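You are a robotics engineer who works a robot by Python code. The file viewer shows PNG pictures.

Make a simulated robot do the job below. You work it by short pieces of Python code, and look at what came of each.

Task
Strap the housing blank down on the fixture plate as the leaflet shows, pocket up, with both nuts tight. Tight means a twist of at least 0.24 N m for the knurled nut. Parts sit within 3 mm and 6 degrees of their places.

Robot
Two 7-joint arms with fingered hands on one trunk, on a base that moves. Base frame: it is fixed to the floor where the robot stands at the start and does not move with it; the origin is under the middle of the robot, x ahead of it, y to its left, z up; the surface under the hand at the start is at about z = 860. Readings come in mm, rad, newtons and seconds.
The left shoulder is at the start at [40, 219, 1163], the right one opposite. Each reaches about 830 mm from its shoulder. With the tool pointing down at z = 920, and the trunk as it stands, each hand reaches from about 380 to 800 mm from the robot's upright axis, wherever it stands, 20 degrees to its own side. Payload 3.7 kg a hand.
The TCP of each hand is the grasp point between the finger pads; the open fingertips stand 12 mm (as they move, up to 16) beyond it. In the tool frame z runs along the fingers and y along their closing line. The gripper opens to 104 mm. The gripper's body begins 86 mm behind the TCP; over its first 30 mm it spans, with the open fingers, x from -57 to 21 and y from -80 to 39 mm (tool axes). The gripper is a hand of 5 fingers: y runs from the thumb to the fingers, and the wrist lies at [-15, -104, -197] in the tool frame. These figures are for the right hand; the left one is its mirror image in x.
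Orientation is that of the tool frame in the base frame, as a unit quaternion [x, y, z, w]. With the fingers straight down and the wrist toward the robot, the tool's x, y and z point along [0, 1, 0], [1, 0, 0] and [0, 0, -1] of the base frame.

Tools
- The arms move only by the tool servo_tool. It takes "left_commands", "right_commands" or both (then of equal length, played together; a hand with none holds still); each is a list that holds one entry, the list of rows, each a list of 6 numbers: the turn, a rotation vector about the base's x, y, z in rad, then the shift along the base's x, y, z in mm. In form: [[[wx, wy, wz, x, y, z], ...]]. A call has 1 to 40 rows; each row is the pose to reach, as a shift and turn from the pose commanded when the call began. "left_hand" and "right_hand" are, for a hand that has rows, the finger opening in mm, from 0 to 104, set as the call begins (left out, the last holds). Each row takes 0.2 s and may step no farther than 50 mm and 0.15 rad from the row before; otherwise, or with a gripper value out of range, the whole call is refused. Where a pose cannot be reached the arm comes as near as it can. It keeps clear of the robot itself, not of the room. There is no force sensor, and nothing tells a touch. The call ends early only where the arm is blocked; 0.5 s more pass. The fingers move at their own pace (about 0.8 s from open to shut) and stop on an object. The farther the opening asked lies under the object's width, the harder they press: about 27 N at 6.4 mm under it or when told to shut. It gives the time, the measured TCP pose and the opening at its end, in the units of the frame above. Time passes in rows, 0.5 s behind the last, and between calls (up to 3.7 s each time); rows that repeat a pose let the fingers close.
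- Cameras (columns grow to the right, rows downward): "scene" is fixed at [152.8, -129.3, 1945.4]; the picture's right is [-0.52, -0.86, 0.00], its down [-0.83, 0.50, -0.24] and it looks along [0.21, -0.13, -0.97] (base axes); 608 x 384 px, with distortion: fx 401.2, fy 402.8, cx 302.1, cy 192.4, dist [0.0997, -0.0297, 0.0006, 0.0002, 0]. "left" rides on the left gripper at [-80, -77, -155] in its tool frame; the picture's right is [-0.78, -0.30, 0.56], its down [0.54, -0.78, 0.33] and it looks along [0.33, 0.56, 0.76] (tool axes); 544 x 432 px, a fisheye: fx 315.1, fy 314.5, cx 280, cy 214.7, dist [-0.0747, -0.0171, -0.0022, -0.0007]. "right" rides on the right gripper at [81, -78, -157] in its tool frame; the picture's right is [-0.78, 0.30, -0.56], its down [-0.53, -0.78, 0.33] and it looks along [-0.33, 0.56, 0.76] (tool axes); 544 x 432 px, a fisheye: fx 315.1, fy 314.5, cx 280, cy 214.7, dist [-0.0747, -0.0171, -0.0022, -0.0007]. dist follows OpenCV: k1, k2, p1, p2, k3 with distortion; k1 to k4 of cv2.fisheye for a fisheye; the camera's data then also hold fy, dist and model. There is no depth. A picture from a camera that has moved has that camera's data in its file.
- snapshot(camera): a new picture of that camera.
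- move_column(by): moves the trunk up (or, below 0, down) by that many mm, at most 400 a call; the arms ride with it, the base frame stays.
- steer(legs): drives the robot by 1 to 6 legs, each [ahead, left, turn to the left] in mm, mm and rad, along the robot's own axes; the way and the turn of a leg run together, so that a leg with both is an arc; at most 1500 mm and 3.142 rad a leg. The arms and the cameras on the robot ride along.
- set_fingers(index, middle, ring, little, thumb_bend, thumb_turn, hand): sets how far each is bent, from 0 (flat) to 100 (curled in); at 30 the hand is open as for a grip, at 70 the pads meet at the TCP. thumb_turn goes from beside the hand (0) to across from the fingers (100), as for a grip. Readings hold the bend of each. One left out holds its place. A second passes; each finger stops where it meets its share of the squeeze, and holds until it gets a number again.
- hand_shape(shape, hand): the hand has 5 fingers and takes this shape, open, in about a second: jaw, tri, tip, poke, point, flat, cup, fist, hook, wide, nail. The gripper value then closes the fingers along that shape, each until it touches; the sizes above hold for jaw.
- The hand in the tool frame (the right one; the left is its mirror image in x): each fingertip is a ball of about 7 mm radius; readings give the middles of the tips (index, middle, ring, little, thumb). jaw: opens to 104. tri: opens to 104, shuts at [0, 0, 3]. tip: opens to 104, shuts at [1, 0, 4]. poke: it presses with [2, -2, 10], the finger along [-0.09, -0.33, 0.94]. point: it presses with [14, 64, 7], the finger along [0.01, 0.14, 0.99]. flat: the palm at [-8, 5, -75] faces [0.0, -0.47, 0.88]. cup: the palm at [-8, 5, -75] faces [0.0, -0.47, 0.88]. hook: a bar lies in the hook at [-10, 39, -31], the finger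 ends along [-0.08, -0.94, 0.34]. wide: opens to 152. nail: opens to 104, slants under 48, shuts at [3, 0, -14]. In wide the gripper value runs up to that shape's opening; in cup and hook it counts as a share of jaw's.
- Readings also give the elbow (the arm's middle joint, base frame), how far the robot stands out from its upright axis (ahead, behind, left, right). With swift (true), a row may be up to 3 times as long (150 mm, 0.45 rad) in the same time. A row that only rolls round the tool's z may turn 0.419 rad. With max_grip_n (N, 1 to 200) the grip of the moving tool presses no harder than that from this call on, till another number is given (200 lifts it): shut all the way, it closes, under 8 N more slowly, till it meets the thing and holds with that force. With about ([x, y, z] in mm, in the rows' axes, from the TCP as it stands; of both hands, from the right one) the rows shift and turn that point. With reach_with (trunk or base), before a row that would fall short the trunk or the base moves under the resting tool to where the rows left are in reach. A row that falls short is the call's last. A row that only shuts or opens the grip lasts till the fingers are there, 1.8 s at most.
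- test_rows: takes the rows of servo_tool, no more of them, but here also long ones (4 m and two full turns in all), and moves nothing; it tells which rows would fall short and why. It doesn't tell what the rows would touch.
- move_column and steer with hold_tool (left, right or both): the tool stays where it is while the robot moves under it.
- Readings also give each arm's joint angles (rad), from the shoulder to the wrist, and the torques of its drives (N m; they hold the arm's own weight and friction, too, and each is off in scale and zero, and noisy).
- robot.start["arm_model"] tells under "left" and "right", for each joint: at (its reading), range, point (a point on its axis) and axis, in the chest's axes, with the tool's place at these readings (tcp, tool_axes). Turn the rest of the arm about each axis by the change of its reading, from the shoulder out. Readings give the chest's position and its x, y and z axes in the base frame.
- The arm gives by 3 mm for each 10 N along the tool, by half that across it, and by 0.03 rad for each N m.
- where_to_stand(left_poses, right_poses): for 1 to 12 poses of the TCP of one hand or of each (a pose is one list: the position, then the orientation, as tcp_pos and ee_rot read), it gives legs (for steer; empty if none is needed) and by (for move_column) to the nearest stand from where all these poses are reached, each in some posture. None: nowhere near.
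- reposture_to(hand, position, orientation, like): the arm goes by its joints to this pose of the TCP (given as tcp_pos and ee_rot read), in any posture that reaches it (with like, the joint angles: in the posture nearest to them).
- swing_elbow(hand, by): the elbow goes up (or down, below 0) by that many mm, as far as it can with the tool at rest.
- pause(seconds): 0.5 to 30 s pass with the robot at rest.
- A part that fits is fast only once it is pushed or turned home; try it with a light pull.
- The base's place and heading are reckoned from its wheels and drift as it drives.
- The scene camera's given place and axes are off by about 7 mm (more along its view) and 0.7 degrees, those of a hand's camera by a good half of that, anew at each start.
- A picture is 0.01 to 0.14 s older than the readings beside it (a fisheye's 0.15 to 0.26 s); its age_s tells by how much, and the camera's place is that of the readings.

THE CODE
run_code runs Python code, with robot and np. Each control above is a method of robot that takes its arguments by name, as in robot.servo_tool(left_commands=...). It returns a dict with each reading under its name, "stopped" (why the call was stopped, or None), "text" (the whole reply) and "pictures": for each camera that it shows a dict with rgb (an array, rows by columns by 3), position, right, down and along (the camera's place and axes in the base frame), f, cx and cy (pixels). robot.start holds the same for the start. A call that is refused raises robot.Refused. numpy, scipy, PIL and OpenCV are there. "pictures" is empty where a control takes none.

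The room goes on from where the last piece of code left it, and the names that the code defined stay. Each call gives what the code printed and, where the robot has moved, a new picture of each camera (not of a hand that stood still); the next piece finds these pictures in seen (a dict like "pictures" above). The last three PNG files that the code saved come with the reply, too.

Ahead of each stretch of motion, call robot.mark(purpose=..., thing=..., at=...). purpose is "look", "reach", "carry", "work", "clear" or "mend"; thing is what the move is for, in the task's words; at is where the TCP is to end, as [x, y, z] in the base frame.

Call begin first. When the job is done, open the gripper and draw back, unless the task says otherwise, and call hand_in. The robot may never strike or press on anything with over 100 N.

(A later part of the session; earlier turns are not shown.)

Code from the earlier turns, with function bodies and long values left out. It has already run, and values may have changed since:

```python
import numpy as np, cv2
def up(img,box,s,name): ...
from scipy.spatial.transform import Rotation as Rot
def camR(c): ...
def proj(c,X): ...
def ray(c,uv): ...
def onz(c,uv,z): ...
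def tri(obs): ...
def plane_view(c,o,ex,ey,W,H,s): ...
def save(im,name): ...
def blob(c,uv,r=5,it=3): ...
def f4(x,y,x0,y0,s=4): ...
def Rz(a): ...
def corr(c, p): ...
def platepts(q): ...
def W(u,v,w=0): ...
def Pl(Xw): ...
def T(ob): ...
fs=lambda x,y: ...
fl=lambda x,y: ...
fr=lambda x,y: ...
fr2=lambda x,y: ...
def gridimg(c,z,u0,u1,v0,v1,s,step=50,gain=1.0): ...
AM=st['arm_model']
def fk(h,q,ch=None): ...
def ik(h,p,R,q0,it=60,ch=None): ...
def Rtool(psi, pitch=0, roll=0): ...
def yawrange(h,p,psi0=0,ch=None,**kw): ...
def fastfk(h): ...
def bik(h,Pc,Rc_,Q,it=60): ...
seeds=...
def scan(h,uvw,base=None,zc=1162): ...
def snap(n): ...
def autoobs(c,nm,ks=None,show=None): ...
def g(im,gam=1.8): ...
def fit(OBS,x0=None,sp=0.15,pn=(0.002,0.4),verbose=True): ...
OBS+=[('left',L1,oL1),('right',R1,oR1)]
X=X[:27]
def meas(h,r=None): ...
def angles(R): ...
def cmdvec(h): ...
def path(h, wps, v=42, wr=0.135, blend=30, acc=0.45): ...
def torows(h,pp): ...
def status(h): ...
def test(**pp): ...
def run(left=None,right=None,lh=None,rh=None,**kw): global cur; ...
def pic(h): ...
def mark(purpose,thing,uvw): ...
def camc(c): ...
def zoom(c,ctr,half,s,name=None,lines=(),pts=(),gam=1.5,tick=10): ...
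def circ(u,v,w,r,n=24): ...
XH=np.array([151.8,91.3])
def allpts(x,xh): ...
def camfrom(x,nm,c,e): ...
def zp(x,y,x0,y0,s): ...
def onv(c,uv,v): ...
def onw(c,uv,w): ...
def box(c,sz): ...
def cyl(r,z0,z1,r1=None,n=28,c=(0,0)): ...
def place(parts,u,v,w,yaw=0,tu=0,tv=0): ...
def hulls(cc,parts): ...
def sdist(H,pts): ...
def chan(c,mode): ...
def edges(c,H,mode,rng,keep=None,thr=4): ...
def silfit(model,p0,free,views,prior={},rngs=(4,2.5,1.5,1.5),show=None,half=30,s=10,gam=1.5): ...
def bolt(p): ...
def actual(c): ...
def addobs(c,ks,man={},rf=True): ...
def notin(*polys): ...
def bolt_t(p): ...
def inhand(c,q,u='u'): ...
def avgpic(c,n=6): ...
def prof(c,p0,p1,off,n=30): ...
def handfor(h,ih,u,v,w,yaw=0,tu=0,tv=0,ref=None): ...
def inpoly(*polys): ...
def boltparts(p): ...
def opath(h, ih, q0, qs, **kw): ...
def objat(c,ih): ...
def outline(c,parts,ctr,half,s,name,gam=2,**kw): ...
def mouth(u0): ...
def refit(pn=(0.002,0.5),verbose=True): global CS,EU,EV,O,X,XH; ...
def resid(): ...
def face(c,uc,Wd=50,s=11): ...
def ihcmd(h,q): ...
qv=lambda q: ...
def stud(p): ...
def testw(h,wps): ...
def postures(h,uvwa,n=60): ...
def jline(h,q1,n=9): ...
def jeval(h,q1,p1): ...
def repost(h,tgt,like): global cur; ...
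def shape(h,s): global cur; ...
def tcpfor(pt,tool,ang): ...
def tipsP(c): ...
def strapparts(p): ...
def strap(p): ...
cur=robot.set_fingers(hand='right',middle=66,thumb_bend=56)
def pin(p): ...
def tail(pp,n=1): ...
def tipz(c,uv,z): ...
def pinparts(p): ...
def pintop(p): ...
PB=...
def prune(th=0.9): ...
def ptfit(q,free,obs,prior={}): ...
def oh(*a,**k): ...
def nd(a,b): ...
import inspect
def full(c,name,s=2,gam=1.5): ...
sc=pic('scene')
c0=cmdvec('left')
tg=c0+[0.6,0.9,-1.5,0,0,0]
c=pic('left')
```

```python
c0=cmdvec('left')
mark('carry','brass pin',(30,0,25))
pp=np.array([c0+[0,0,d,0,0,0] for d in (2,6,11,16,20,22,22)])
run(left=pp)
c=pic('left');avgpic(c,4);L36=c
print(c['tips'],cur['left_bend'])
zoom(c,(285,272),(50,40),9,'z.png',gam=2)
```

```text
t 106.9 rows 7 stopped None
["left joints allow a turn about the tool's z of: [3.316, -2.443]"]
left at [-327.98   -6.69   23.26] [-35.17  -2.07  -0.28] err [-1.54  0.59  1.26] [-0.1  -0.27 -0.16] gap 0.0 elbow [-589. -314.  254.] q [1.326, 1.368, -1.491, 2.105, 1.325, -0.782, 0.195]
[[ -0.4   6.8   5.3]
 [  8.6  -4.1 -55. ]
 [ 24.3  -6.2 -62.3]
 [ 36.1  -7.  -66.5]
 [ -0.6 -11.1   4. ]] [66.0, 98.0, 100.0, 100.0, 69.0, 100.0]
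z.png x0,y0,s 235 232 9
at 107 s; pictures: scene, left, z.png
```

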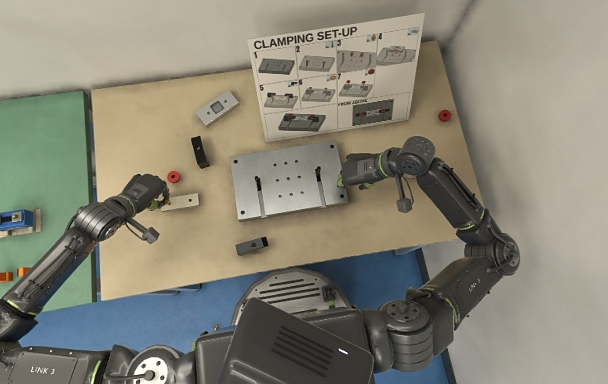

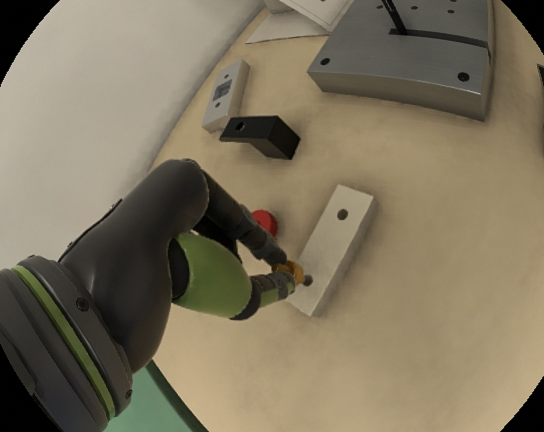

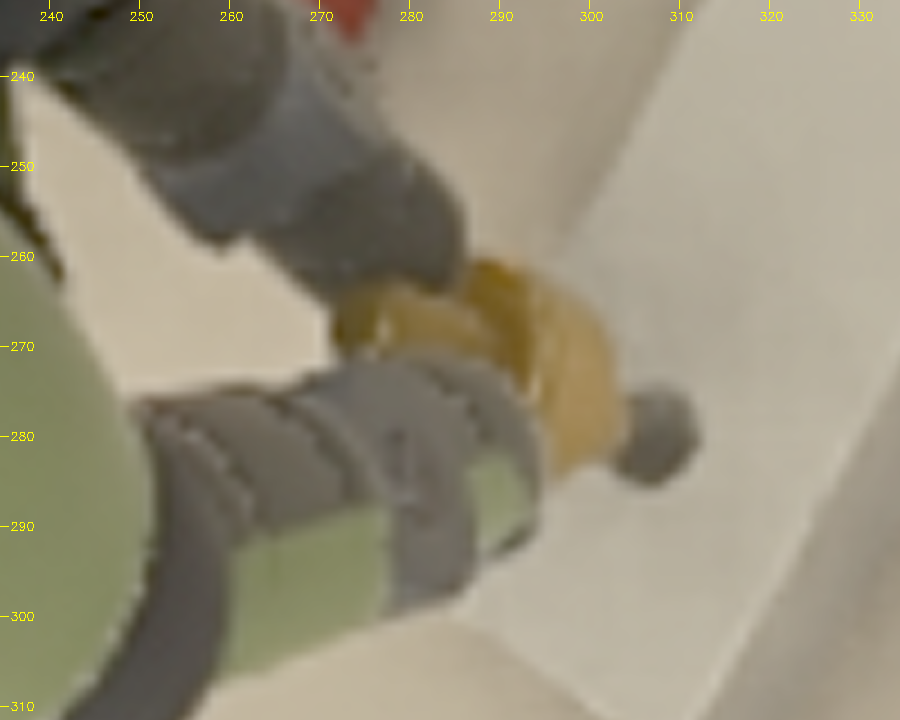

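```python
tg=tcpfor((30,0,6),(-2.45,-2,33.3),(-35,-2,0))-[-1.0,0,1.2,0,0,0];print(tg)
pp=tail(path('left',[(-318,-14,44,-35,-2),(-90,-58,44,-35,-2),(-10,-40,43,-35,-2),dict(p=tg,v=16)],v=27,blend=35,acc=0.3))
print(len(pp));print(np.round(pp[:,:3],1).tolist())
test(left=pp)
```

```text
[ 29.47   2.09  38.15 -35.    -2.     0.  ]
21
[[-325.2, -8.3, 25.3], [-321.2, -11.4, 35.3], [-305.2, -16.2, 42.6], [-280.7, -21.2, 44.0], [-255.2, -26.1, 44.0], [-229.8, -31.0, 44.0], [-204.3, -35.9, 44.0], [-178.9, -40.9, 44.0], [-153.4, -45.8, 44.0], [-127.9, -50.7, 44.0], [-102.3, -54.1, 44.0], [-76.4, -53.6, 43.8], [-50.9, -49.2, 43.5], [-27.0, -42.8, 43.1], [-8.0, -33.8, 42.2], [5.7, -23.2, 41.1], [15.9, -12.4, 39.8], [23.4, -4.3, 38.9], [28.0, 0.5, 38.3], [29.5, 2.1, 38.1], [29.5, 2.1, 38.1]]
every row is in reach
left fingertips at the last pose, as now bent (base frame): [[425.0, -291.0, 930.0], [426.0, -275.0, 990.0], [438.0, -264.0, 997.0], [447.0, -257.0, 1002.0], [416.0, -276.0, 931.0]]
at 107 s; pictures: scene
```

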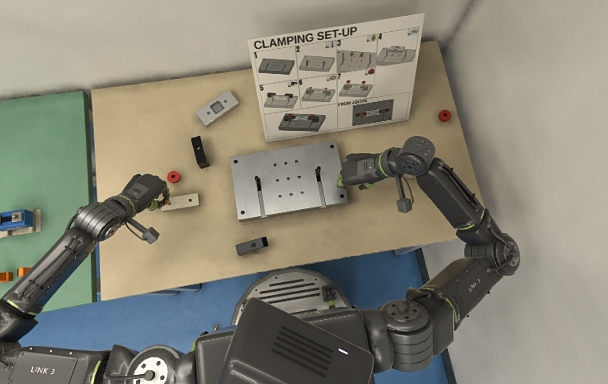

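```python
run(left=pp)
c=pic('left');avgpic(c,4);L37=c
r=pic('right');avgpic(r,4);R37=r
print(c['tips'],cur['left_bend'])
full(c,'l.png');full(r,'r.png')
```

```text
t 111.9 rows 21 stopped None
["left joints allow a turn about the tool's z of: [2.793, -2.269]"]
left at [28.66  1.24 38.86] [-35.16  -2.11  -0.17] err [-0.81 -0.85  0.71] [-0.01 -0.2  -0.16] gap 0.0 elbow [-344.  -94.  222.] q [1.429, 0.267, -1.532, 1.869, 0.85, -1.25, 1.08]
[[ -0.4   6.8   5.3]
 [  8.6  -4.1 -55. ]
 [ 24.3  -6.2 -62.3]
 [ 36.1  -7.  -66.5]
 [ -0.6 -11.1   4. ]] [66.0, 98.0, 100.0, 100.0, 69.0, 100.0]
at 112 s; pictures: scene, left, l.png, r.png
```

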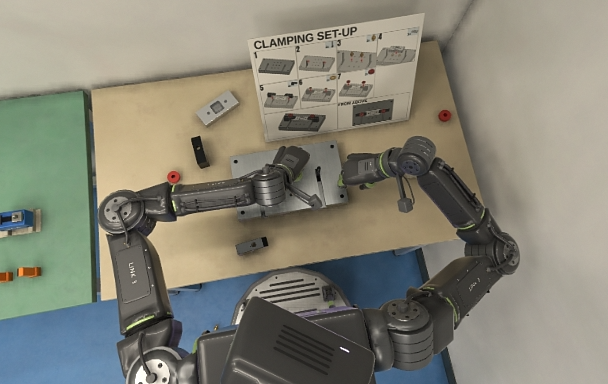

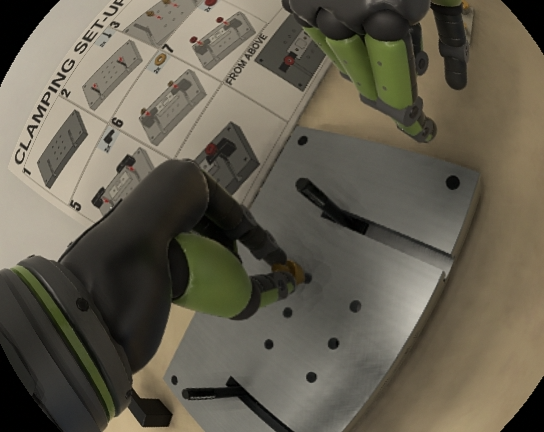

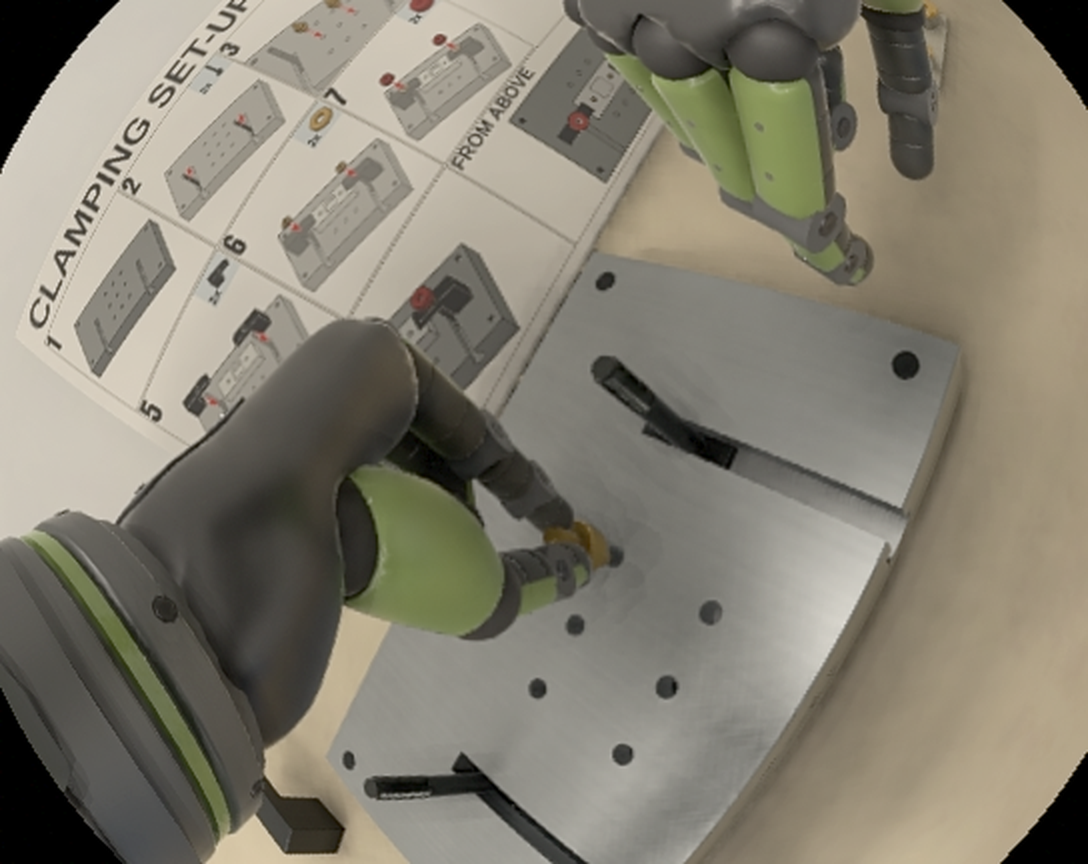

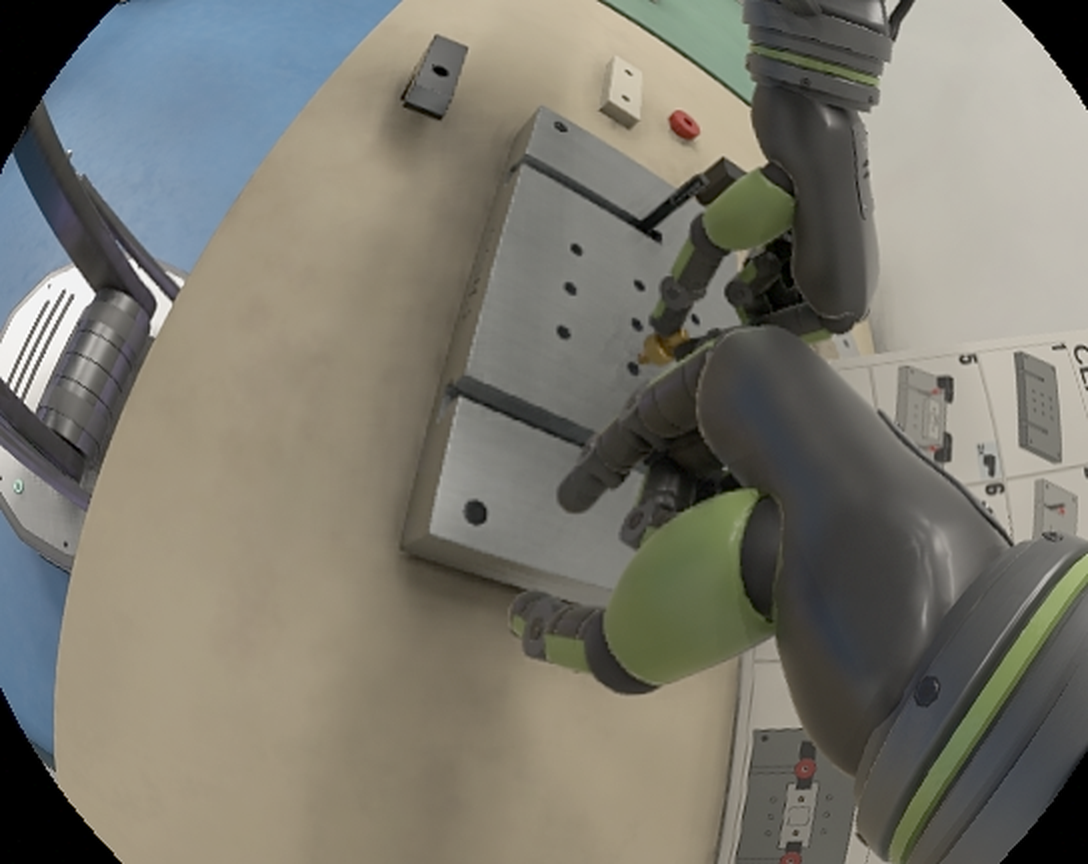

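```python
addobs(L37,['fl','fc','fr','ml','mc','FR','BR','BL'],{},rf=False)
addobs(R37,['fl','fc','fr','ml','mc','mr','FL','FR'],{},rf=True)
p0=dict(PB);p0.update(u=30,v=0,w=18,tu=0,tv=0,ls=12)
a=outline(L37,pin(p0),(30,0,18),(30,30),10,None,lines=[circ(30,0,0,4.15)] if 0 else [])
b=outline(R37,pin(p0),(30,0,18),(30,30),10,None)
save(np.hstack([a,b]),'z.png');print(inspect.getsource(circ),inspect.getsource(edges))
```

```text
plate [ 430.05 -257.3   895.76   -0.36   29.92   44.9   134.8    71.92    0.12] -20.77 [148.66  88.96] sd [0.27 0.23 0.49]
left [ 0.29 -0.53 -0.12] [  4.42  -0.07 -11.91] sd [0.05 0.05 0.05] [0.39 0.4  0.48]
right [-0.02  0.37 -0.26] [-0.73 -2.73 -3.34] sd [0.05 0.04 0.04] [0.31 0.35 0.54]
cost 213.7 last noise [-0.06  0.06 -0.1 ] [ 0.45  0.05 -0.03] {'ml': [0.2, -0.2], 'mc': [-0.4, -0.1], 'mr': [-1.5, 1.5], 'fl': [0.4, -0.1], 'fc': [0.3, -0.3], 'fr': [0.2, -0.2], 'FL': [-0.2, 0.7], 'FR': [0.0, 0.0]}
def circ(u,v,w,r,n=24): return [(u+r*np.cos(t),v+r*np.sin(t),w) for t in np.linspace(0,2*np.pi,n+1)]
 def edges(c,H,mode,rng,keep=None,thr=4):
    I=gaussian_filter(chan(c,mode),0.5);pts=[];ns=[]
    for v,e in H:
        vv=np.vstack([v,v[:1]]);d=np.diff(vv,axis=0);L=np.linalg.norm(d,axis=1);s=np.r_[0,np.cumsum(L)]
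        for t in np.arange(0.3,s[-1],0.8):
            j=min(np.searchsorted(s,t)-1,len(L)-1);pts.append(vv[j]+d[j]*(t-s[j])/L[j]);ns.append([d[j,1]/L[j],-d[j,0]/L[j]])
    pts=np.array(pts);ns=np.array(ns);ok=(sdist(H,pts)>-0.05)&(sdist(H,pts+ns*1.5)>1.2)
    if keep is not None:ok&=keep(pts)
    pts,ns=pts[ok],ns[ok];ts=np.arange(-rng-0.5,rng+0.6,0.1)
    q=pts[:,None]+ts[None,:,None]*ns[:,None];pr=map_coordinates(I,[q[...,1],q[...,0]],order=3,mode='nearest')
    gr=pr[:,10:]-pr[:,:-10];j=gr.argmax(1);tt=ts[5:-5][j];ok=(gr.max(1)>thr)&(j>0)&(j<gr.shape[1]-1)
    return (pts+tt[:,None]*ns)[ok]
at 112 s; pictures: z.png
```

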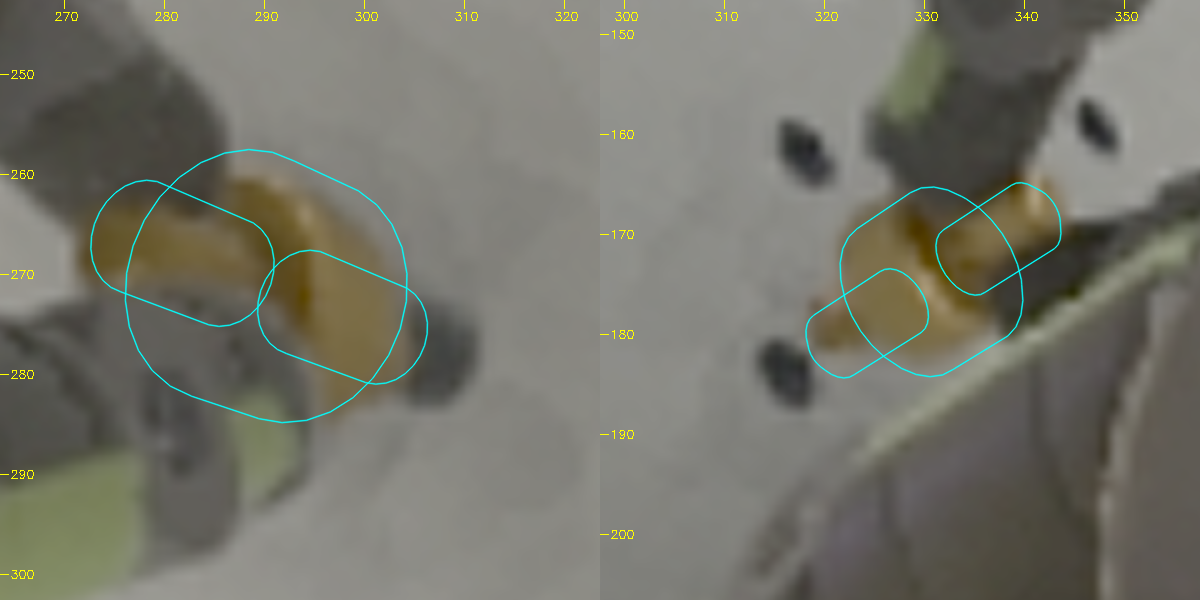

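```python
del OBS[-1][2]['mr'];refit()
kl=lambda q:(q[:,0]>287)&~((q[:,1]>272)&(q[:,0]<296))|((q[:,0]<275)&(q[:,1]>264)&(q[:,1]<271))
kr=lambda q:((q[:,0]<333)&(q[:,1]>167))|((q[:,0]>341)&(q[:,1]<169))
p0.update(u=28.5,v=-1,w=18.5)
pf=silfit(pin,p0,['u','v','w','tu','tv','ls'],[(L37,'brass',kl),(R37,'brass',kr)],prior={'tu':4,'tv':4,'ls':2},show='z.png',half=24,s=13,gam=2)
R_=Rot.from_rotvec(np.radians([pf['tu'],pf['tv'],0])).as_matrix()
print('tip',np.array([pf['u'],pf['v'],pf['w']])+R_@[0,0,-pf['ls']])
p_,Ra=actual(L37);print('tcp',Pl(p_),'in tool',Ra.T@(W(pf['u'],pf['v'],pf['w'])-p_))
```

```text
plate [ 430.05 -257.31  895.75   -0.36   29.92   44.9   134.8    71.92    0.13] -20.77 [148.66  88.95] sd [0.27 0.23 0.49]
left [ 0.29 -0.53 -0.12] [  4.42  -0.08 -11.9 ] sd [0.05 0.05 0.05] [0.39 0.4  0.48]
right [-0.02  0.36 -0.26] [-0.76 -2.73 -3.33] sd [0.05 0.04 0.04] [0.31 0.35 0.54]
cost 189.1 last noise [-0.1  -0.01 -0.08] [0.42 0.08 0.1 ] {'ml': [0.1, -0.1], 'mc': [-0.5, 0.0], 'fl': [0.3, -0.1], 'fc': [0.2, -0.2], 'fr': [0.1, -0.1], 'FL': [-0.2, 0.7], 'FR': [-0.1, 0.1]}
{'u': (27.93, 0.12), 'v': (-0.03, 0.2), 'w': (18.05, 0.36), 'tu': (-0.89, 0.99), 'tv': (1.36, 0.86), 'ls': (10.57, 0.54)} n [60, 44] med 0.19
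tip [27.68 -0.19  7.49]
tcp [28.55  1.59 38.76] in tool [-0.37 -2.42 20.64]
at 112 s; pictures: z.png
```

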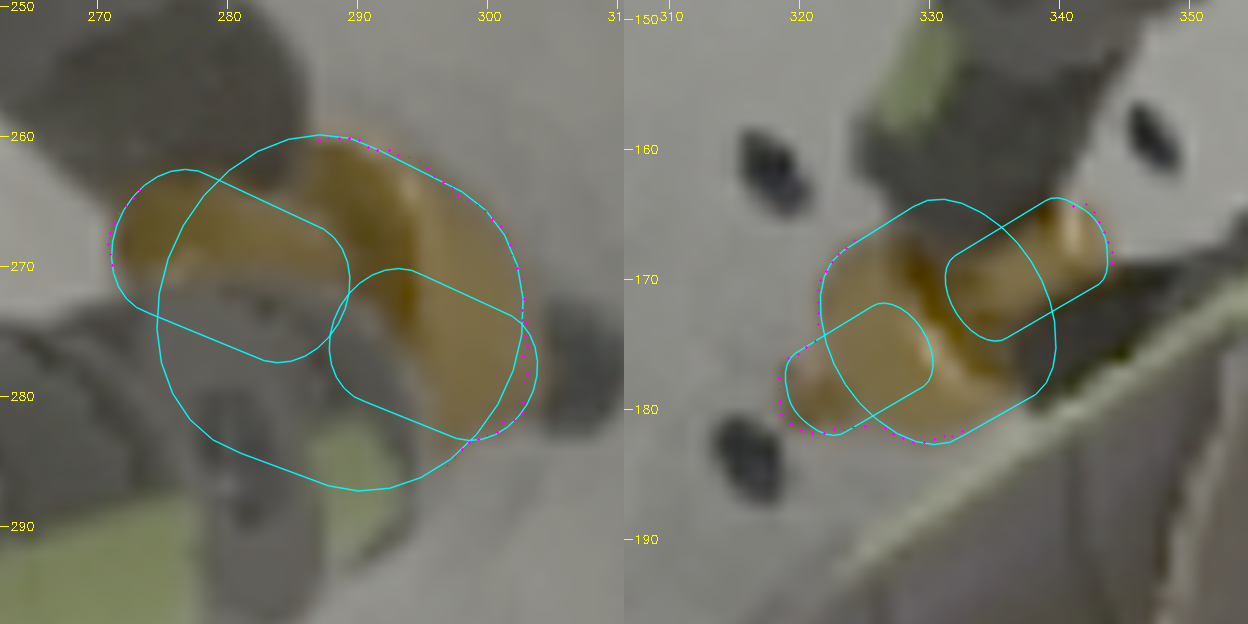

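```python
c0=cmdvec('left');tg=c0+[2.2,0.2,-5.5,0,0,0]
run(left=[c0+[1.6,0.15,-2.5,0,0,0],tg,tg])
def look2():
    l=pic('left');avgpic(l,3);r=pic('right');avgpic(r,3);return l,r
def same(cnew,cold):
    # a camera that has not moved: reuse its registration
    d=dict(cold);d['rgb']=cnew['rgb'];return d
L38,R38=look2()
addobs(L38,['fl','fc','fr','ml','mc','FR','BR','BL'],{},rf=False)
addobs(R38,['fl','fc','fr','ml','mc','FL','FR'],{},rf=True)
p1=dict(pf);p1.update(u=30,v=0,w=12.6)
kr=lambda q:((q[:,0]<329)&(q[:,1]>172))|((q[:,0]>336)&(q[:,1]<174))
pf2=silfit(pin,p1,['u','v','w','tu','tv'],[(L38,'brass',kl),(R38,'brass',kr)],prior={'tu':2,'tv':2},show='z.png',half=24,s=13,gam=2)
def tipof(pf):
    R_=Rot.from_rotvec(np.radians([pf['tu'],pf['tv'],0])).as_matrix()
    return np.array([pf['u'],pf['v'],pf['w']])+R_@[0,0,-pf['ls']]
print('tip',tipof(pf2),'hole',Pl(allpts(X,XH)['mr']))
```

```text
t 112.7 rows 3 stopped None
["left joints allow a turn about the tool's z of: [2.793, -2.269]"]
left at [30.37  2.8  33.55] [-35.16  -2.07  -0.28] err [-1.24  0.48  0.91] [-0.1  -0.27 -0.17] gap 0.0 elbow [-343.  -93.  221.] q [1.419, 0.258, -1.538, 1.857, 0.838, -1.244, 1.082]
plate [ 430.12 -257.31  895.66   -0.36   29.93   44.91  134.81   71.94    0.14] -20.76 [148.67  88.97] sd [0.26 0.22 0.49]
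left [ 0.31 -0.52 -0.12] [  4.42  -0.12 -11.98] sd [0.05 0.05 0.04] [0.37 0.38 0.48]
right [-0.01  0.35 -0.24] [-0.77 -2.73 -3.26] sd [0.05 0.04 0.04] [0.31 0.34 0.54]
cost 257.5 last noise [-0.1  -0.06 -0.04] [ 0.39 -0.04  0.04] {'ml': [0.2, -0.1], 'mc': [-4.9, -1.3], 'fl': [0.3, 0.0], 'fc': [0.3, -0.0], 'fr': [0.1, -0.0], 'FL': [-0.2, 0.8], 'FR': [-0.1, 0.1]}
{'u': (28.93, 0.11), 'v': (-0.31, 0.22), 'w': (13.45, 0.33), 'tu': (-0.01, 0.74), 'tv': (1.83, 0.69)} n [58, 37] med 0.21
tip [28.59 -0.31  2.88] hole [29.93  0.    0.  ]
at 113 s; pictures: scene, left, z.png
```

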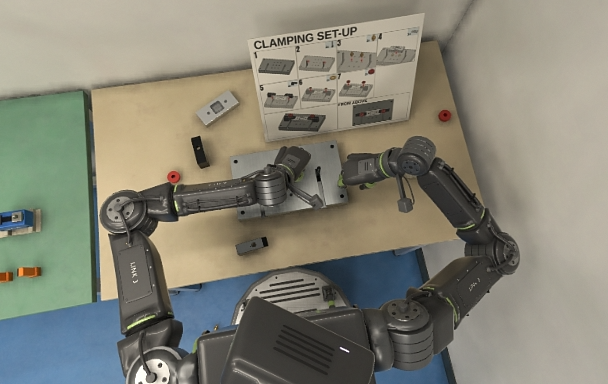

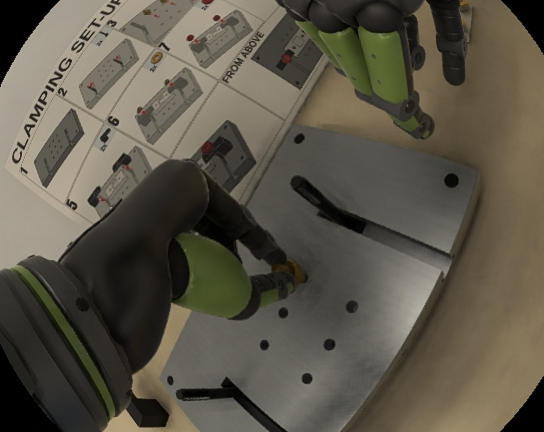

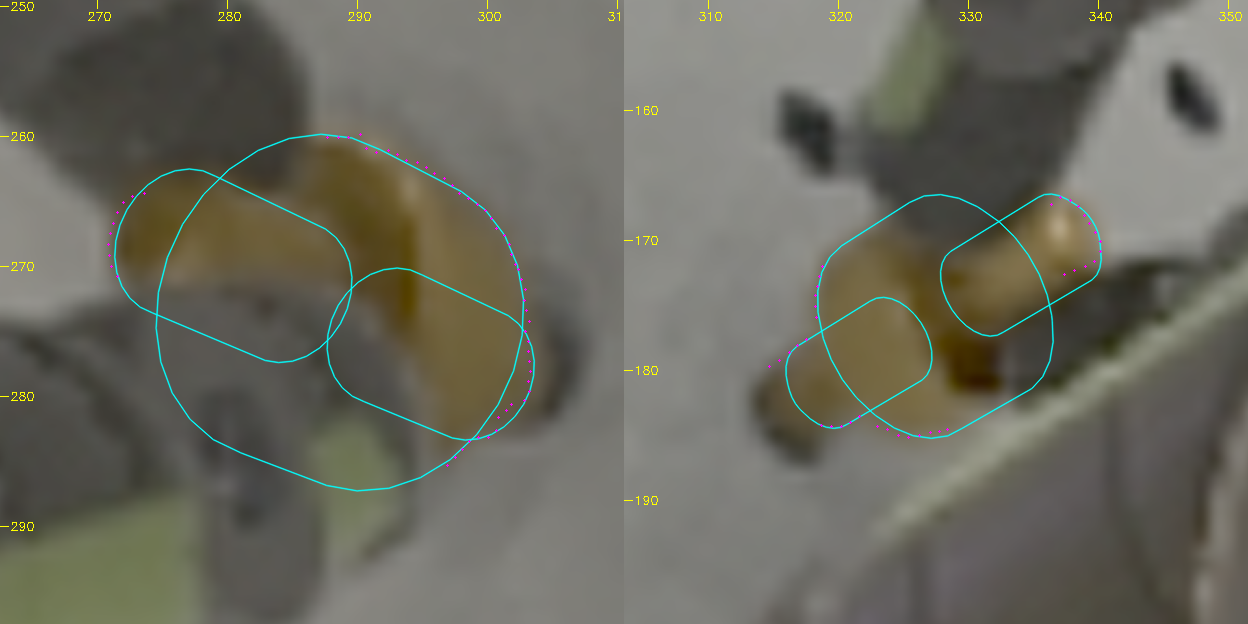

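```python
del OBS[-1][2]['mc'];refit(verbose=False)
c0=cmdvec('left');mark('work','brass pin',c0+[1.3,0.3,-13,0,0,0])
run(left=[c0+[1.3,0.3,-1.0,0,0,0],c0+[1.3,0.3,-3.5,0,0,0],c0+[1.3,0.3,-6,0,0,0],c0+[1.3,0.3,-8,0,0,0],c0+[1.3,0.3,-8,0,0,0]])
L39,R39=look2();print(L39['tips'][[0,4]])
addobs(L39,['fl','fc','fr','ml','mc','FR','BR','BL'],{},rf=False)
addobs(R39,['fl','fc','fr','ml','FL','FR'],{},rf=False);refit(verbose=False)
p1=dict(pf2);p1.update(u=30,v=0,w=5.6)
kr=lambda q:((q[:,0]<324)&(q[:,1]>176))|((q[:,0]>331)&(q[:,1]<177))
pf3=silfit(pintop,p1,['u','v','w','tu','tv'],[(L39,'brass',kl),(R39,'brass',kr)],prior={'tu':2,'tv':2},show='z.png',half=24,s=13,gam=2)
```

```text
t 113.9 rows 5 stopped None
["left joints allow a turn about the tool's z of: [2.793, -2.269]"]
left at [30.85  3.23 26.84] [-35.17  -2.07  -0.28] err [-2.08  0.67  2.11] [-0.1  -0.27 -0.17] gap 0.0 elbow [-339.  -94.  221.] q [1.414, 0.257, -1.566, 1.85, 0.819, -1.222, 1.096]
[[ -0.4   6.8   5.3]
 [ -0.6 -11.1   4. ]]
{'u': (30.02, 0.18), 'v': (-0.98, 0.28), 'w': (4.97, 0.37), 'tu': (-3.5, 1.35), 'tv': (3.01, 1.22)} n [56, 34] med 0.21
at 114 s; pictures: scene, left, z.png
```

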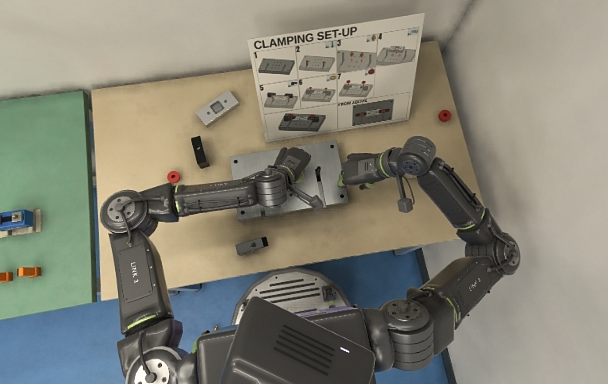

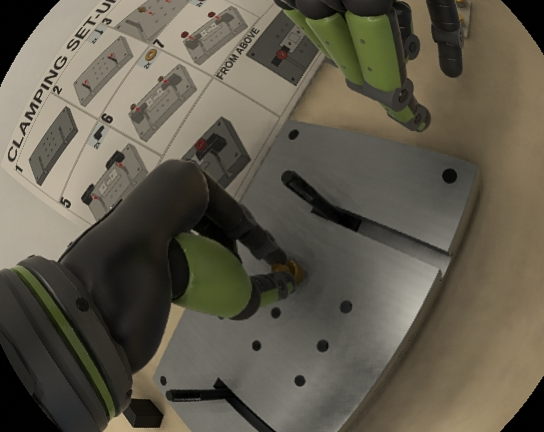

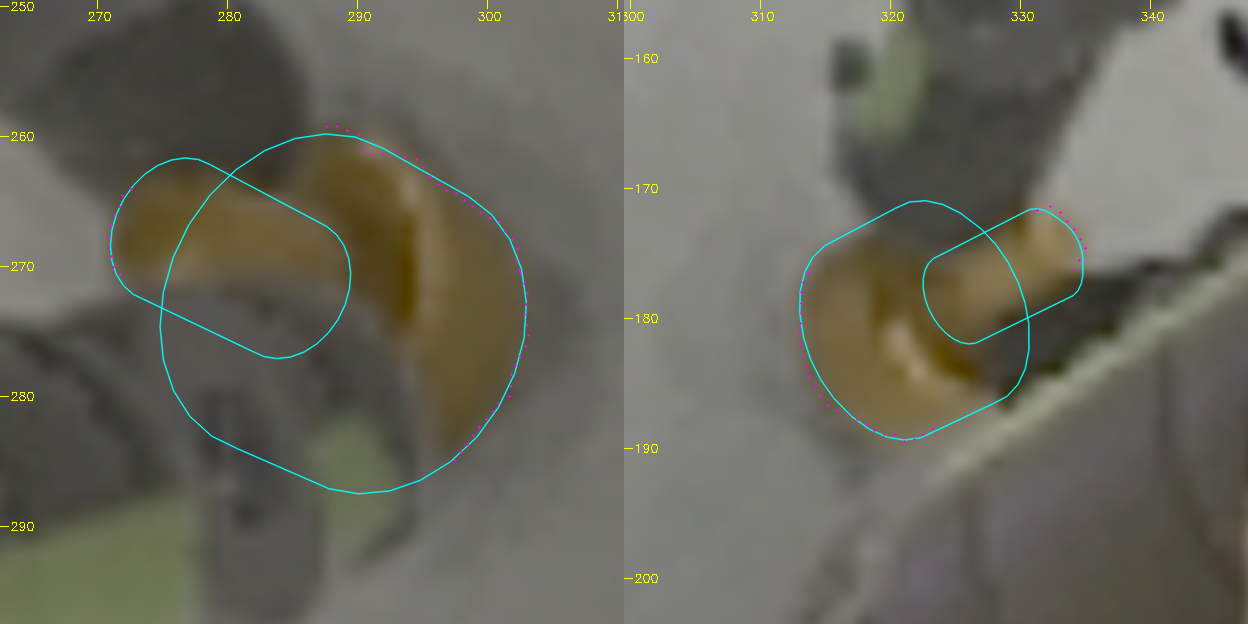

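```python
c0=cmdvec('left')
run(left=[c0+[0,0.2,-2.5,0,0,0],c0+[0,0.3,-5,0,0,0],c0+[0,0.3,-6.8,0,0,0],c0+[0,0.3,-6.8,0,0,0]])
L40,R40=look2();print(L40['tips'][[0,4]])
addobs(L40,['fl','fc','fr','ml','mc','FR','BR','BL'],{},rf=False)
addobs(R40,['fl','fc','fr','ml','FL','FR'],{},rf=False);refit(verbose=False)
p1=dict(pf2);p1.update(u=30,v=0,w=0,tu=0,tv=0)
kr=lambda q:((q[:,0]<320)&(q[:,1]>178))|((q[:,0]>327)&(q[:,1]<179))
pf4=silfit(pintop,p1,['u','v','w'],[(L40,'brass',kl),(R40,'brass',kr)],show='z.png',half=24,s=13,gam=2)
```

```text
t 114.8 rows 4 stopped None
["left joints allow a turn about the tool's z of: [2.618, -2.269]"]
left at [32.12  2.55 21.14] [-35.17  -2.18  -0.31] err [-0.79 -0.21  3.11] [-0.03 -0.36 -0.17] gap 0.0 elbow [-343.  -96.  217.] q [1.405, 0.253, -1.571, 1.845, 0.808, -1.216, 1.098]
[[ -0.4   6.8   5.3]
 [ -0.6 -11.1   4. ]]
{'u': (30.41, 0.15), 'v': (0.43, 0.26), 'w': (0.15, 0.37)} n [50, 35] med 0.2
at 115 s; pictures: scene, left, z.png
```

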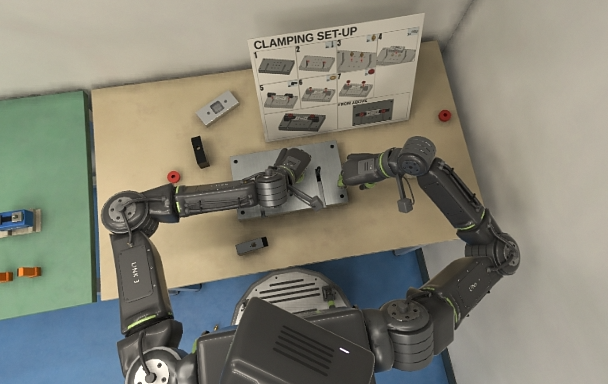

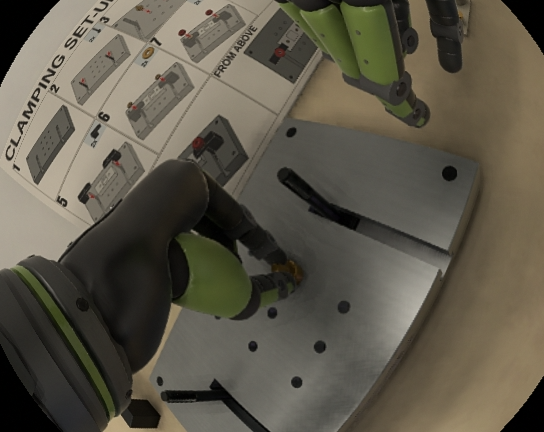

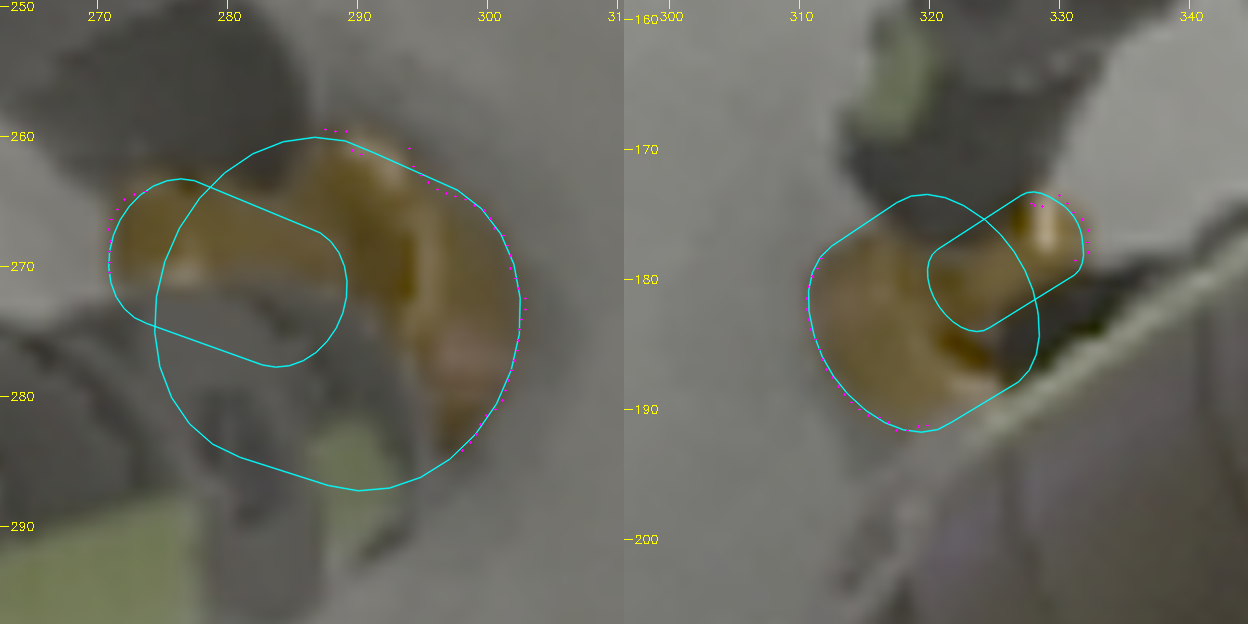

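```python
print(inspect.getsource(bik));print(np.array(AM['left']['range']));print(np.round(AM['left']['point'],1),np.round(AM['left']['tcp'],1))
for roll in (45,55,60,65,70):
    out=[]
    for psi in (-90,-75,-60,-45,-30,-15,0):
        Q,El=postures('left',(-30,0,20,psi,0,roll),40)
        rg=np.array(AM['left']['range'])
        m=np.minimum(Q-rg[:,0],rg[:,1]-Q).min(1) if len(Q) else []
        out.append((psi,len(Q),None if not len(Q) else (round(m.max(),2),np.round(El[m.argmax()]).tolist())))
    print(roll,out)
sc=pic('scene');avgpic(sc,6)
im=zoom(sc,(225,320),(60,40),8,'z.png',gam=1.5)
```

```text
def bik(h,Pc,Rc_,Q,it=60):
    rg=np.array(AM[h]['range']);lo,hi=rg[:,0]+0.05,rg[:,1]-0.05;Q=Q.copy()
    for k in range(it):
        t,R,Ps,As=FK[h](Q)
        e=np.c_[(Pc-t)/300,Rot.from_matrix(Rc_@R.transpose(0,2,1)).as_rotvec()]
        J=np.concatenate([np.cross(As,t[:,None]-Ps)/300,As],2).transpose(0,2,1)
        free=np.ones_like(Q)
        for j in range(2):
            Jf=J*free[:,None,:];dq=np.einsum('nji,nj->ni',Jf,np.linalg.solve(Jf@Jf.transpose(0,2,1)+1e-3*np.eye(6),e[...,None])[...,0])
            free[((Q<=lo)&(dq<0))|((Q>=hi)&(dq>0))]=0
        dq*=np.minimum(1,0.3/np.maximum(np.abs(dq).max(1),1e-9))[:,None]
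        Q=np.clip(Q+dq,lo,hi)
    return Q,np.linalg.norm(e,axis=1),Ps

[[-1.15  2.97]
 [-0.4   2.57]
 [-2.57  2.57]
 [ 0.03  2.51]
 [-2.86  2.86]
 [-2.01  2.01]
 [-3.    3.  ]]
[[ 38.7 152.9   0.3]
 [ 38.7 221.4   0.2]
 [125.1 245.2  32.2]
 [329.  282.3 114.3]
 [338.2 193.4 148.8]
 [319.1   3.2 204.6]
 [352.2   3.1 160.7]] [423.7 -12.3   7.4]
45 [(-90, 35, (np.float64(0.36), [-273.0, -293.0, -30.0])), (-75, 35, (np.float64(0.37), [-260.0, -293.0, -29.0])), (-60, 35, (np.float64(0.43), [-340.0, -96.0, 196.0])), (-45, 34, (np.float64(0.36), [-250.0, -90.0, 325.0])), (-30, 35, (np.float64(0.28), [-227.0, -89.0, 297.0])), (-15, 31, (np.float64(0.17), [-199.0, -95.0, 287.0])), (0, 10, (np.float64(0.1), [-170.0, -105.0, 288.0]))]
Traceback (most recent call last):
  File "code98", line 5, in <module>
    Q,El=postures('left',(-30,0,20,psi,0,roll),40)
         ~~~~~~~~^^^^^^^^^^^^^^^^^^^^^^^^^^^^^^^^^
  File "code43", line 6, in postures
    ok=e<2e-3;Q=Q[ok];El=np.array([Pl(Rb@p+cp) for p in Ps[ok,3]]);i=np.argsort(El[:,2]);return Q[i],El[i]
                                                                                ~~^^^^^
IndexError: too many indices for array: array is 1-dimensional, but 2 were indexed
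at 115 s; pictures: none, as the robot has not moved
```

```python
def post2(h,Pw,Rw,cp=None,Rb=None,n=60):
    cp=np.array(cur['chest position']) if cp is None else cp;Rb=np.array(cur['chest axes']).T if Rb is None else Rb
    rg=np.array(AM[h]['range']);Q=np.random.RandomState(0).uniform(rg[:,0],rg[:,1],(n,7))*0.6+seeds[np.arange(n)%5]*0.4
    Q,e,Ps=bik(h,Rb.T@(Pw-cp),np.tile(Rb.T@Rw,(n,1,1)),Q,80)
    ok=e<2e-3;Q=Q[ok];m=np.minimum(Q-rg[:,0],rg[:,1]-Q).min(1) if len(Q) else np.zeros(0)
    return Q,Ps[ok]@Rb.T+cp,m
for roll in (50,55,60,65,70,-45):
    out=[]
    for psi in (-90,-75,-60,-45,-30,-15,0,20):
        Q,Ps,m=post2('left',W(-30,0,20),Rtool(psi,0,roll),n=40)
        out.append((psi,len(Q),None if not len(Q) else (round(float(m.max()),2),np.round(Pl(Ps[m.argmax(),3])).tolist())))
    print(roll,out)
sc=pic('scene');avgpic(sc,6)
im=zoom(sc,(225,320),(60,40),8,'z.png',gam=1.5)
```

```text
50 [(-90, 28, (0.34, [-265.0, -318.0, -37.0])), (-75, 28, (0.35, [-270.0, -302.0, -32.0])), (-60, 29, (0.44, [-280.0, -247.0, -9.0])), (-45, 29, (0.29, [-239.0, -243.0, -3.0])), (-30, 28, (0.21, [-215.0, -91.0, 286.0])), (-15, 23, (0.13, [-180.0, -102.0, 291.0])), (0, 3, (0.05, [-156.0, -110.0, 279.0])), (20, 0, None)]
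55 [(-90, 29, (0.32, [-258.0, -342.0, -42.0])), (-75, 29, (0.35, [-268.0, -321.0, -38.0])), (-60, 29, (0.44, [-286.0, -246.0, -8.0])), (-45, 29, (0.3, [-233.0, -258.0, -10.0])), (-30, 28, (0.17, [-198.0, -96.0, 286.0])), (-15, 23, (0.08, [-166.0, -106.0, 283.0])), (0, 0, None), (20, 0, None)]
60 [(-90, 29, (0.31, [-258.0, -363.0, -45.0])), (-75, 29, (0.35, [-266.0, -341.0, -42.0])), (-60, 29, (0.46, [-291.0, -247.0, -9.0])), (-45, 30, (0.3, [-234.0, -262.0, -12.0])), (-30, 28, (0.15, [-188.0, -262.0, 1.0])), (-15, 0, None), (0, 0, None), (20, 0, None)]
65 [(-90, 26, (0.31, [-258.0, -383.0, -47.0])), (-75, 32, (0.36, [-259.0, -367.0, -46.0])), (-60, 29, (0.48, [-295.0, -248.0, -9.0])), (-45, 33, (0.33, [-244.0, -247.0, -6.0])), (-30, 28, (0.17, [-198.0, -242.0, 8.0])), (-15, 0, None), (0, 0, None), (20, 0, None)]
70 [(-90, 26, (0.32, [-260.0, -399.0, -48.0])), (-75, 32, (0.37, [-264.0, -380.0, -47.0])), (-60, 33, (0.5, [-299.0, -250.0, -10.0])), (-45, 33, (0.34, [-246.0, -247.0, -6.0])), (-30, 26, (0.17, [-194.0, -252.0, 4.0])), (-15, 0, None), (0, 0, None), (20, 0, None)]
-45 [(-90, 21, (0.44, [-294.0, -91.0, 198.0])), (-75, 22, (0.67, [-356.0, -108.0, 167.0])), (-60, 26, (0.83, [-397.0, -135.0, 136.0])), (-45, 34, (0.92, [-428.0, -162.0, 116.0])), (-30, 34, (0.71, [-373.0, -225.0, 20.0])), (-15, 36, (0.53, [-334.0, -267.0, -15.0])), (0, 29, (0.4, [-359.0, -273.0, -12.0])), (20, 28, (0.33, [-288.0, -317.0, -37.0]))]
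z.png x0,y0,s 165 280 8
at 115 s; pictures: z.png
```

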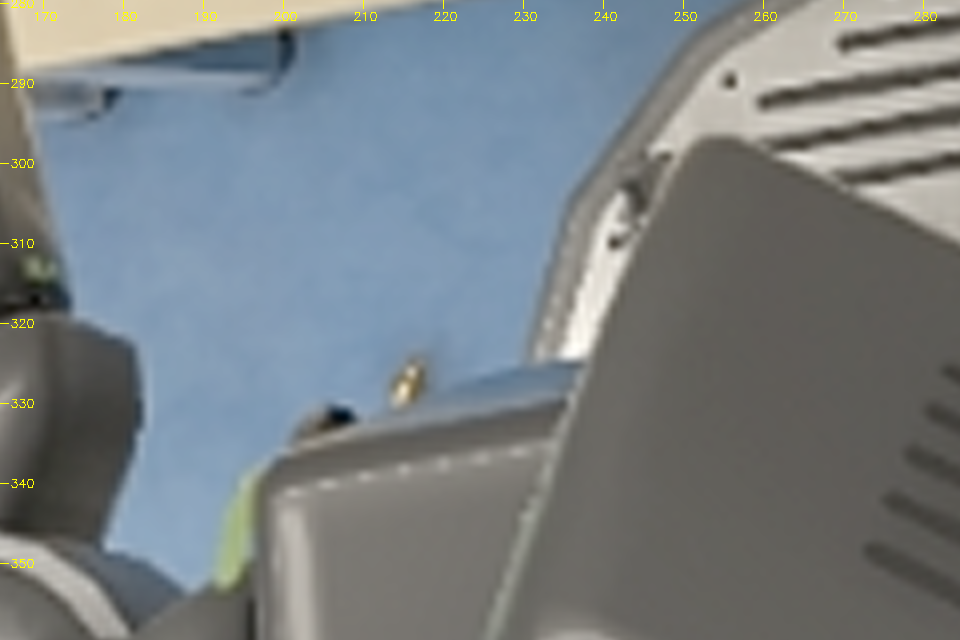

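```python
for psi in (-75,-60,-45):
    Q,Ps,m=post2('left',W(-30,0,20),Rtool(psi,0,60),n=150)
    El=np.array([Pl(p) for p in Ps[:,3]]);i=np.argsort(El[:,2])
    print(psi,[(np.round(El[j]).astype(int).tolist(),round(float(m[j]),2)) for j in i[::max(1,len(i)//10)]])
def Rrob(psi,pitch,roll):
    y=Rz(np.radians(psi))@np.array([1.,0,0]);z=np.array([0,0,-1.]);x=np.cross(y,z)
    return np.c_[x,y,z]@Rot.from_euler('xy',[pitch,roll],degrees=True).as_matrix()
print('wrist in tool',(lambda t:t[1].T@(t[2][5]-t[0]))(fk('left',np.array(cur['left_joint angles']))),(lambda t:t[1].T@(t[2][6]-t[0]))(fk('left',np.array(cur['left_joint angles']))),(lambda t:t[1].T@t[3][6])(fk('left',np.array(cur['left_joint angles']))))
cp=np.array([0,0,763.])
for roll in (-15,-25,-30,-35,-40):
  print('roll',roll)
  for left in (360,400,440):
    s=''
    for ah in (60,120,180,240,300):
        Q,Ps,m=post2('left',np.array([ah,left,12.]),Rrob(64,0,roll),cp,np.eye(3),n=25)
        s+=' %d:%s'%(ah,'-' if not len(Q) else '%.2f/q4 %.2f'%(m.max(),Q[m.argmax(),3]))
    print('  left',left,s)
```

```text
-75 [([-248, -358, -43], 0.33), ([-220, -382, -41], 0.24), ([-304, -299, -31], 0.35), ([-166, -421, -25], 0.05), ([-320, -279, -22], 0.35), ([-343, -245, -2], 0.35), ([-363, -208, 29], 0.35), ([-373, -179, 59], 0.35), ([-377, -158, 87], 0.35), ([-367, -106, 182], 0.35)]
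-60 [([-220, -350, -38], 0.25), ([-204, -369, -36], 0.19), ([-259, -300, -31], 0.38), ([-164, -409, -24], 0.05), ([-163, -409, -24], 0.05), ([-288, -253, -12], 0.46), ([-306, -215, 13], 0.44), ([-320, -174, 49], 0.37), ([-325, -137, 96], 0.32), ([-307, -92, 195], 0.3)]
-45 [([-189, -335, -26], 0.15), ([-180, -347, -26], 0.12), ([-166, -365, -23], 0.07), ([-161, -370, -22], 0.05), ([-161, -370, -22], 0.05), ([-231, -268, -14], 0.29), ([-247, -234, 1], 0.29), ([-264, -193, 30], 0.19), ([-273, -157, 66], 0.12), ([-265, -99, 171], 0.08), ([-234, -87, 256], 0.17)]
wrist in tool [  14.94 -104.44 -197.33] [  14.95  -71.37 -153.4 ] [-0.  -0.6 -0.8]
roll -15
  left 360  60:0.59/q4 0.82 120:0.50/q4 0.87 180:0.37/q4 0.87 240:0.48/q4 0.80 300:0.49/q4 0.66
  left 400  60:0.68/q4 0.76 120:0.50/q4 0.81 180:0.46/q4 0.81 240:0.40/q4 0.73 300:0.51/q4 0.57
  left 440  60:0.62/q4 0.65 120:0.66/q4 0.72 180:0.64/q4 0.71 240:0.59/q4 0.62 300:0.37/q4 0.41
roll -25
  left 360  60:0.55/q4 0.58 120:0.66/q4 0.69 180:0.68/q4 0.72 240:0.59/q4 0.67 300:0.50/q4 0.53
  left 400  60:0.43/q4 0.46 120:0.56/q4 0.60 180:0.59/q4 0.63 240:0.54/q4 0.57 300:0.36/q4 0.39
  left 440  60:- 120:0.40/q4 0.43 180:0.44/q4 0.47 240:0.36/q4 0.39 300:-
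roll -30
  left 360  60:0.30/q4 0.34 120:0.50/q4 0.54 180:0.56/q4 0.59 240:0.52/q4 0.55 300:0.36/q4 0.39
  left 400  60:- 120:0.36/q4 0.39 180:0.43/q4 0.47 240:0.38/q4 0.41 300:-
  left 440  60:- 120:- 180:- 240:- 300:-
roll -35
  left 360  60:- 120:0.13/q4 0.16 180:0.35/q4 0.38 240:0.31/q4 0.34 300:-
  left 400  60:- 120:- 180:- 240:- 300:-
  left 440  60:- 120:- 180:- 240:- 300:-
roll -40
  left 360  60:- 120:- 180:- 240:- 300:-
  left 400  60:- 120:- 180:- 240:- 300:-
  left 440  60:- 120:- 180:- 240:- 300:-
at 115 s; pictures: none, as the robot has not moved
```

```python
bx,by,bh=cur['robot x, y, heading'];print(Pl([bx,by,0]),np.degrees(bh-X[3]))
def rob2w(p,R,b=None):
    bx,by,bh=b or cur['robot x, y, heading'];Rb=Rz(bh);return Rb@np.array(p,float)+[bx,by,0],Rb@R
for ah,le,psi,roll in [(190,376,76,-30),(190,350,76,-30),(190,400,76,-30),(150,390,76,-30),(230,370,76,-30),(190,376,76,-35),(190,376,64,-30),(190,376,90,-30),(60,352,64,-30)]:
    ps=[]
    for z in (10,70):
        p,R=rob2w([ah,le,z],Rrob(psi,0,roll));ps.append([float(x) for x in np.r_[p,Rot.from_matrix(R).as_quat()]])
    r=robot.where_to_stand(left_poses=ps);print(ah,le,psi,roll,r['text'].replace('\n',' | ')[:200])
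Q,Ps,m=post2('left',np.array([190,376,12.]),Rrob(76,0,-30),np.array([0,0,763.]),np.eye(3),n=80)
for j in np.argsort(Q[:,2])[::4]:print(np.round(Q[j],2),np.round(Ps[j,3]),np.round(Ps[j,5]),round(m[j],2))
```

```text
[ -63.3  -442.8  -895.51] -0.5546910335064884
190 376 76 -30 legs: None | by: None
190 350 76 -30 legs: None | by: None
190 400 76 -30 legs: None | by: None
150 390 76 -30 legs: None | by: None
230 370 76 -30 legs: None | by: None
190 376 76 -35 legs: None | by: None
190 376 64 -30 legs: None | by: None
190 376 90 -30 legs: None | by: None
60 352 64 -30 legs: None | by: None
[ 0.23  0.36 -2.31  0.62 -0.18 -1.01 -2.34] [ 94. 319. 466.] [ 56. 302. 175.] 0.26
[-0.01  0.43 -1.45  0.62  2.36  0.9   0.53] [ 39. 335. 466.] [ 56. 302. 175.] 0.51
[-0.09  0.41 -1.17  0.62  2.15  0.83  0.47] [ 21. 331. 465.] [ 56. 302. 175.] 0.58
[-0.23  0.29 -0.51  0.62  1.62  0.65  0.38] [-14. 302. 460.] [ 56. 302. 175.] 0.58
[-0.27  0.16 -0.05  0.62 -2.02 -0.5  -2.71] [-25. 270. 456.] [ 56. 302. 175.] 0.29
[-0.27  0.12  0.06  0.62  0.98  0.47  0.47] [-25. 262. 454.] [ 56. 302. 175.] 0.53
[-0.26  0.09  0.19  0.62  0.8   0.44  0.53] [-24. 252. 453.] [ 56. 302. 175.] 0.49
[-0.24  0.01  0.45  0.62  0.37  0.39  0.71] [-18. 233. 451.] [ 56. 302. 175.] 0.41
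[-0.22 -0.03  0.6   0.62  0.11  0.38  0.83] [-13. 223. 450.] [ 56. 302. 175.] 0.37
[-0.13 -0.11  1.02  0.62 -0.61  0.41  1.17] [ 10. 202. 447.] [ 56. 302. 175.] 0.29
[-0.08 -0.14  1.19  0.62 -0.86  0.45  1.27] [ 21. 196. 447.] [ 56. 302. 175.] 0.26
[-0.05 -0.15  1.3   0.62 -1.02  0.48  1.32] [ 29. 193. 447.] [ 56. 302. 175.] 0.25
[ 0.05 -0.16  1.64  0.62  1.73 -0.58 -1.75] [ 54. 191. 447.] [ 56. 302. 175.] 0.24
[ 0.24 -0.07  2.38  0.62  1.07 -0.8  -1.81] [101. 214. 452.] [ 56. 302. 175.] 0.19
[ 0.27 -0.03  2.52  0.62  0.96 -0.84 -1.84] [108. 221. 453.] [ 56. 302. 175.] 0.05
at 115 s; pictures: scene
```

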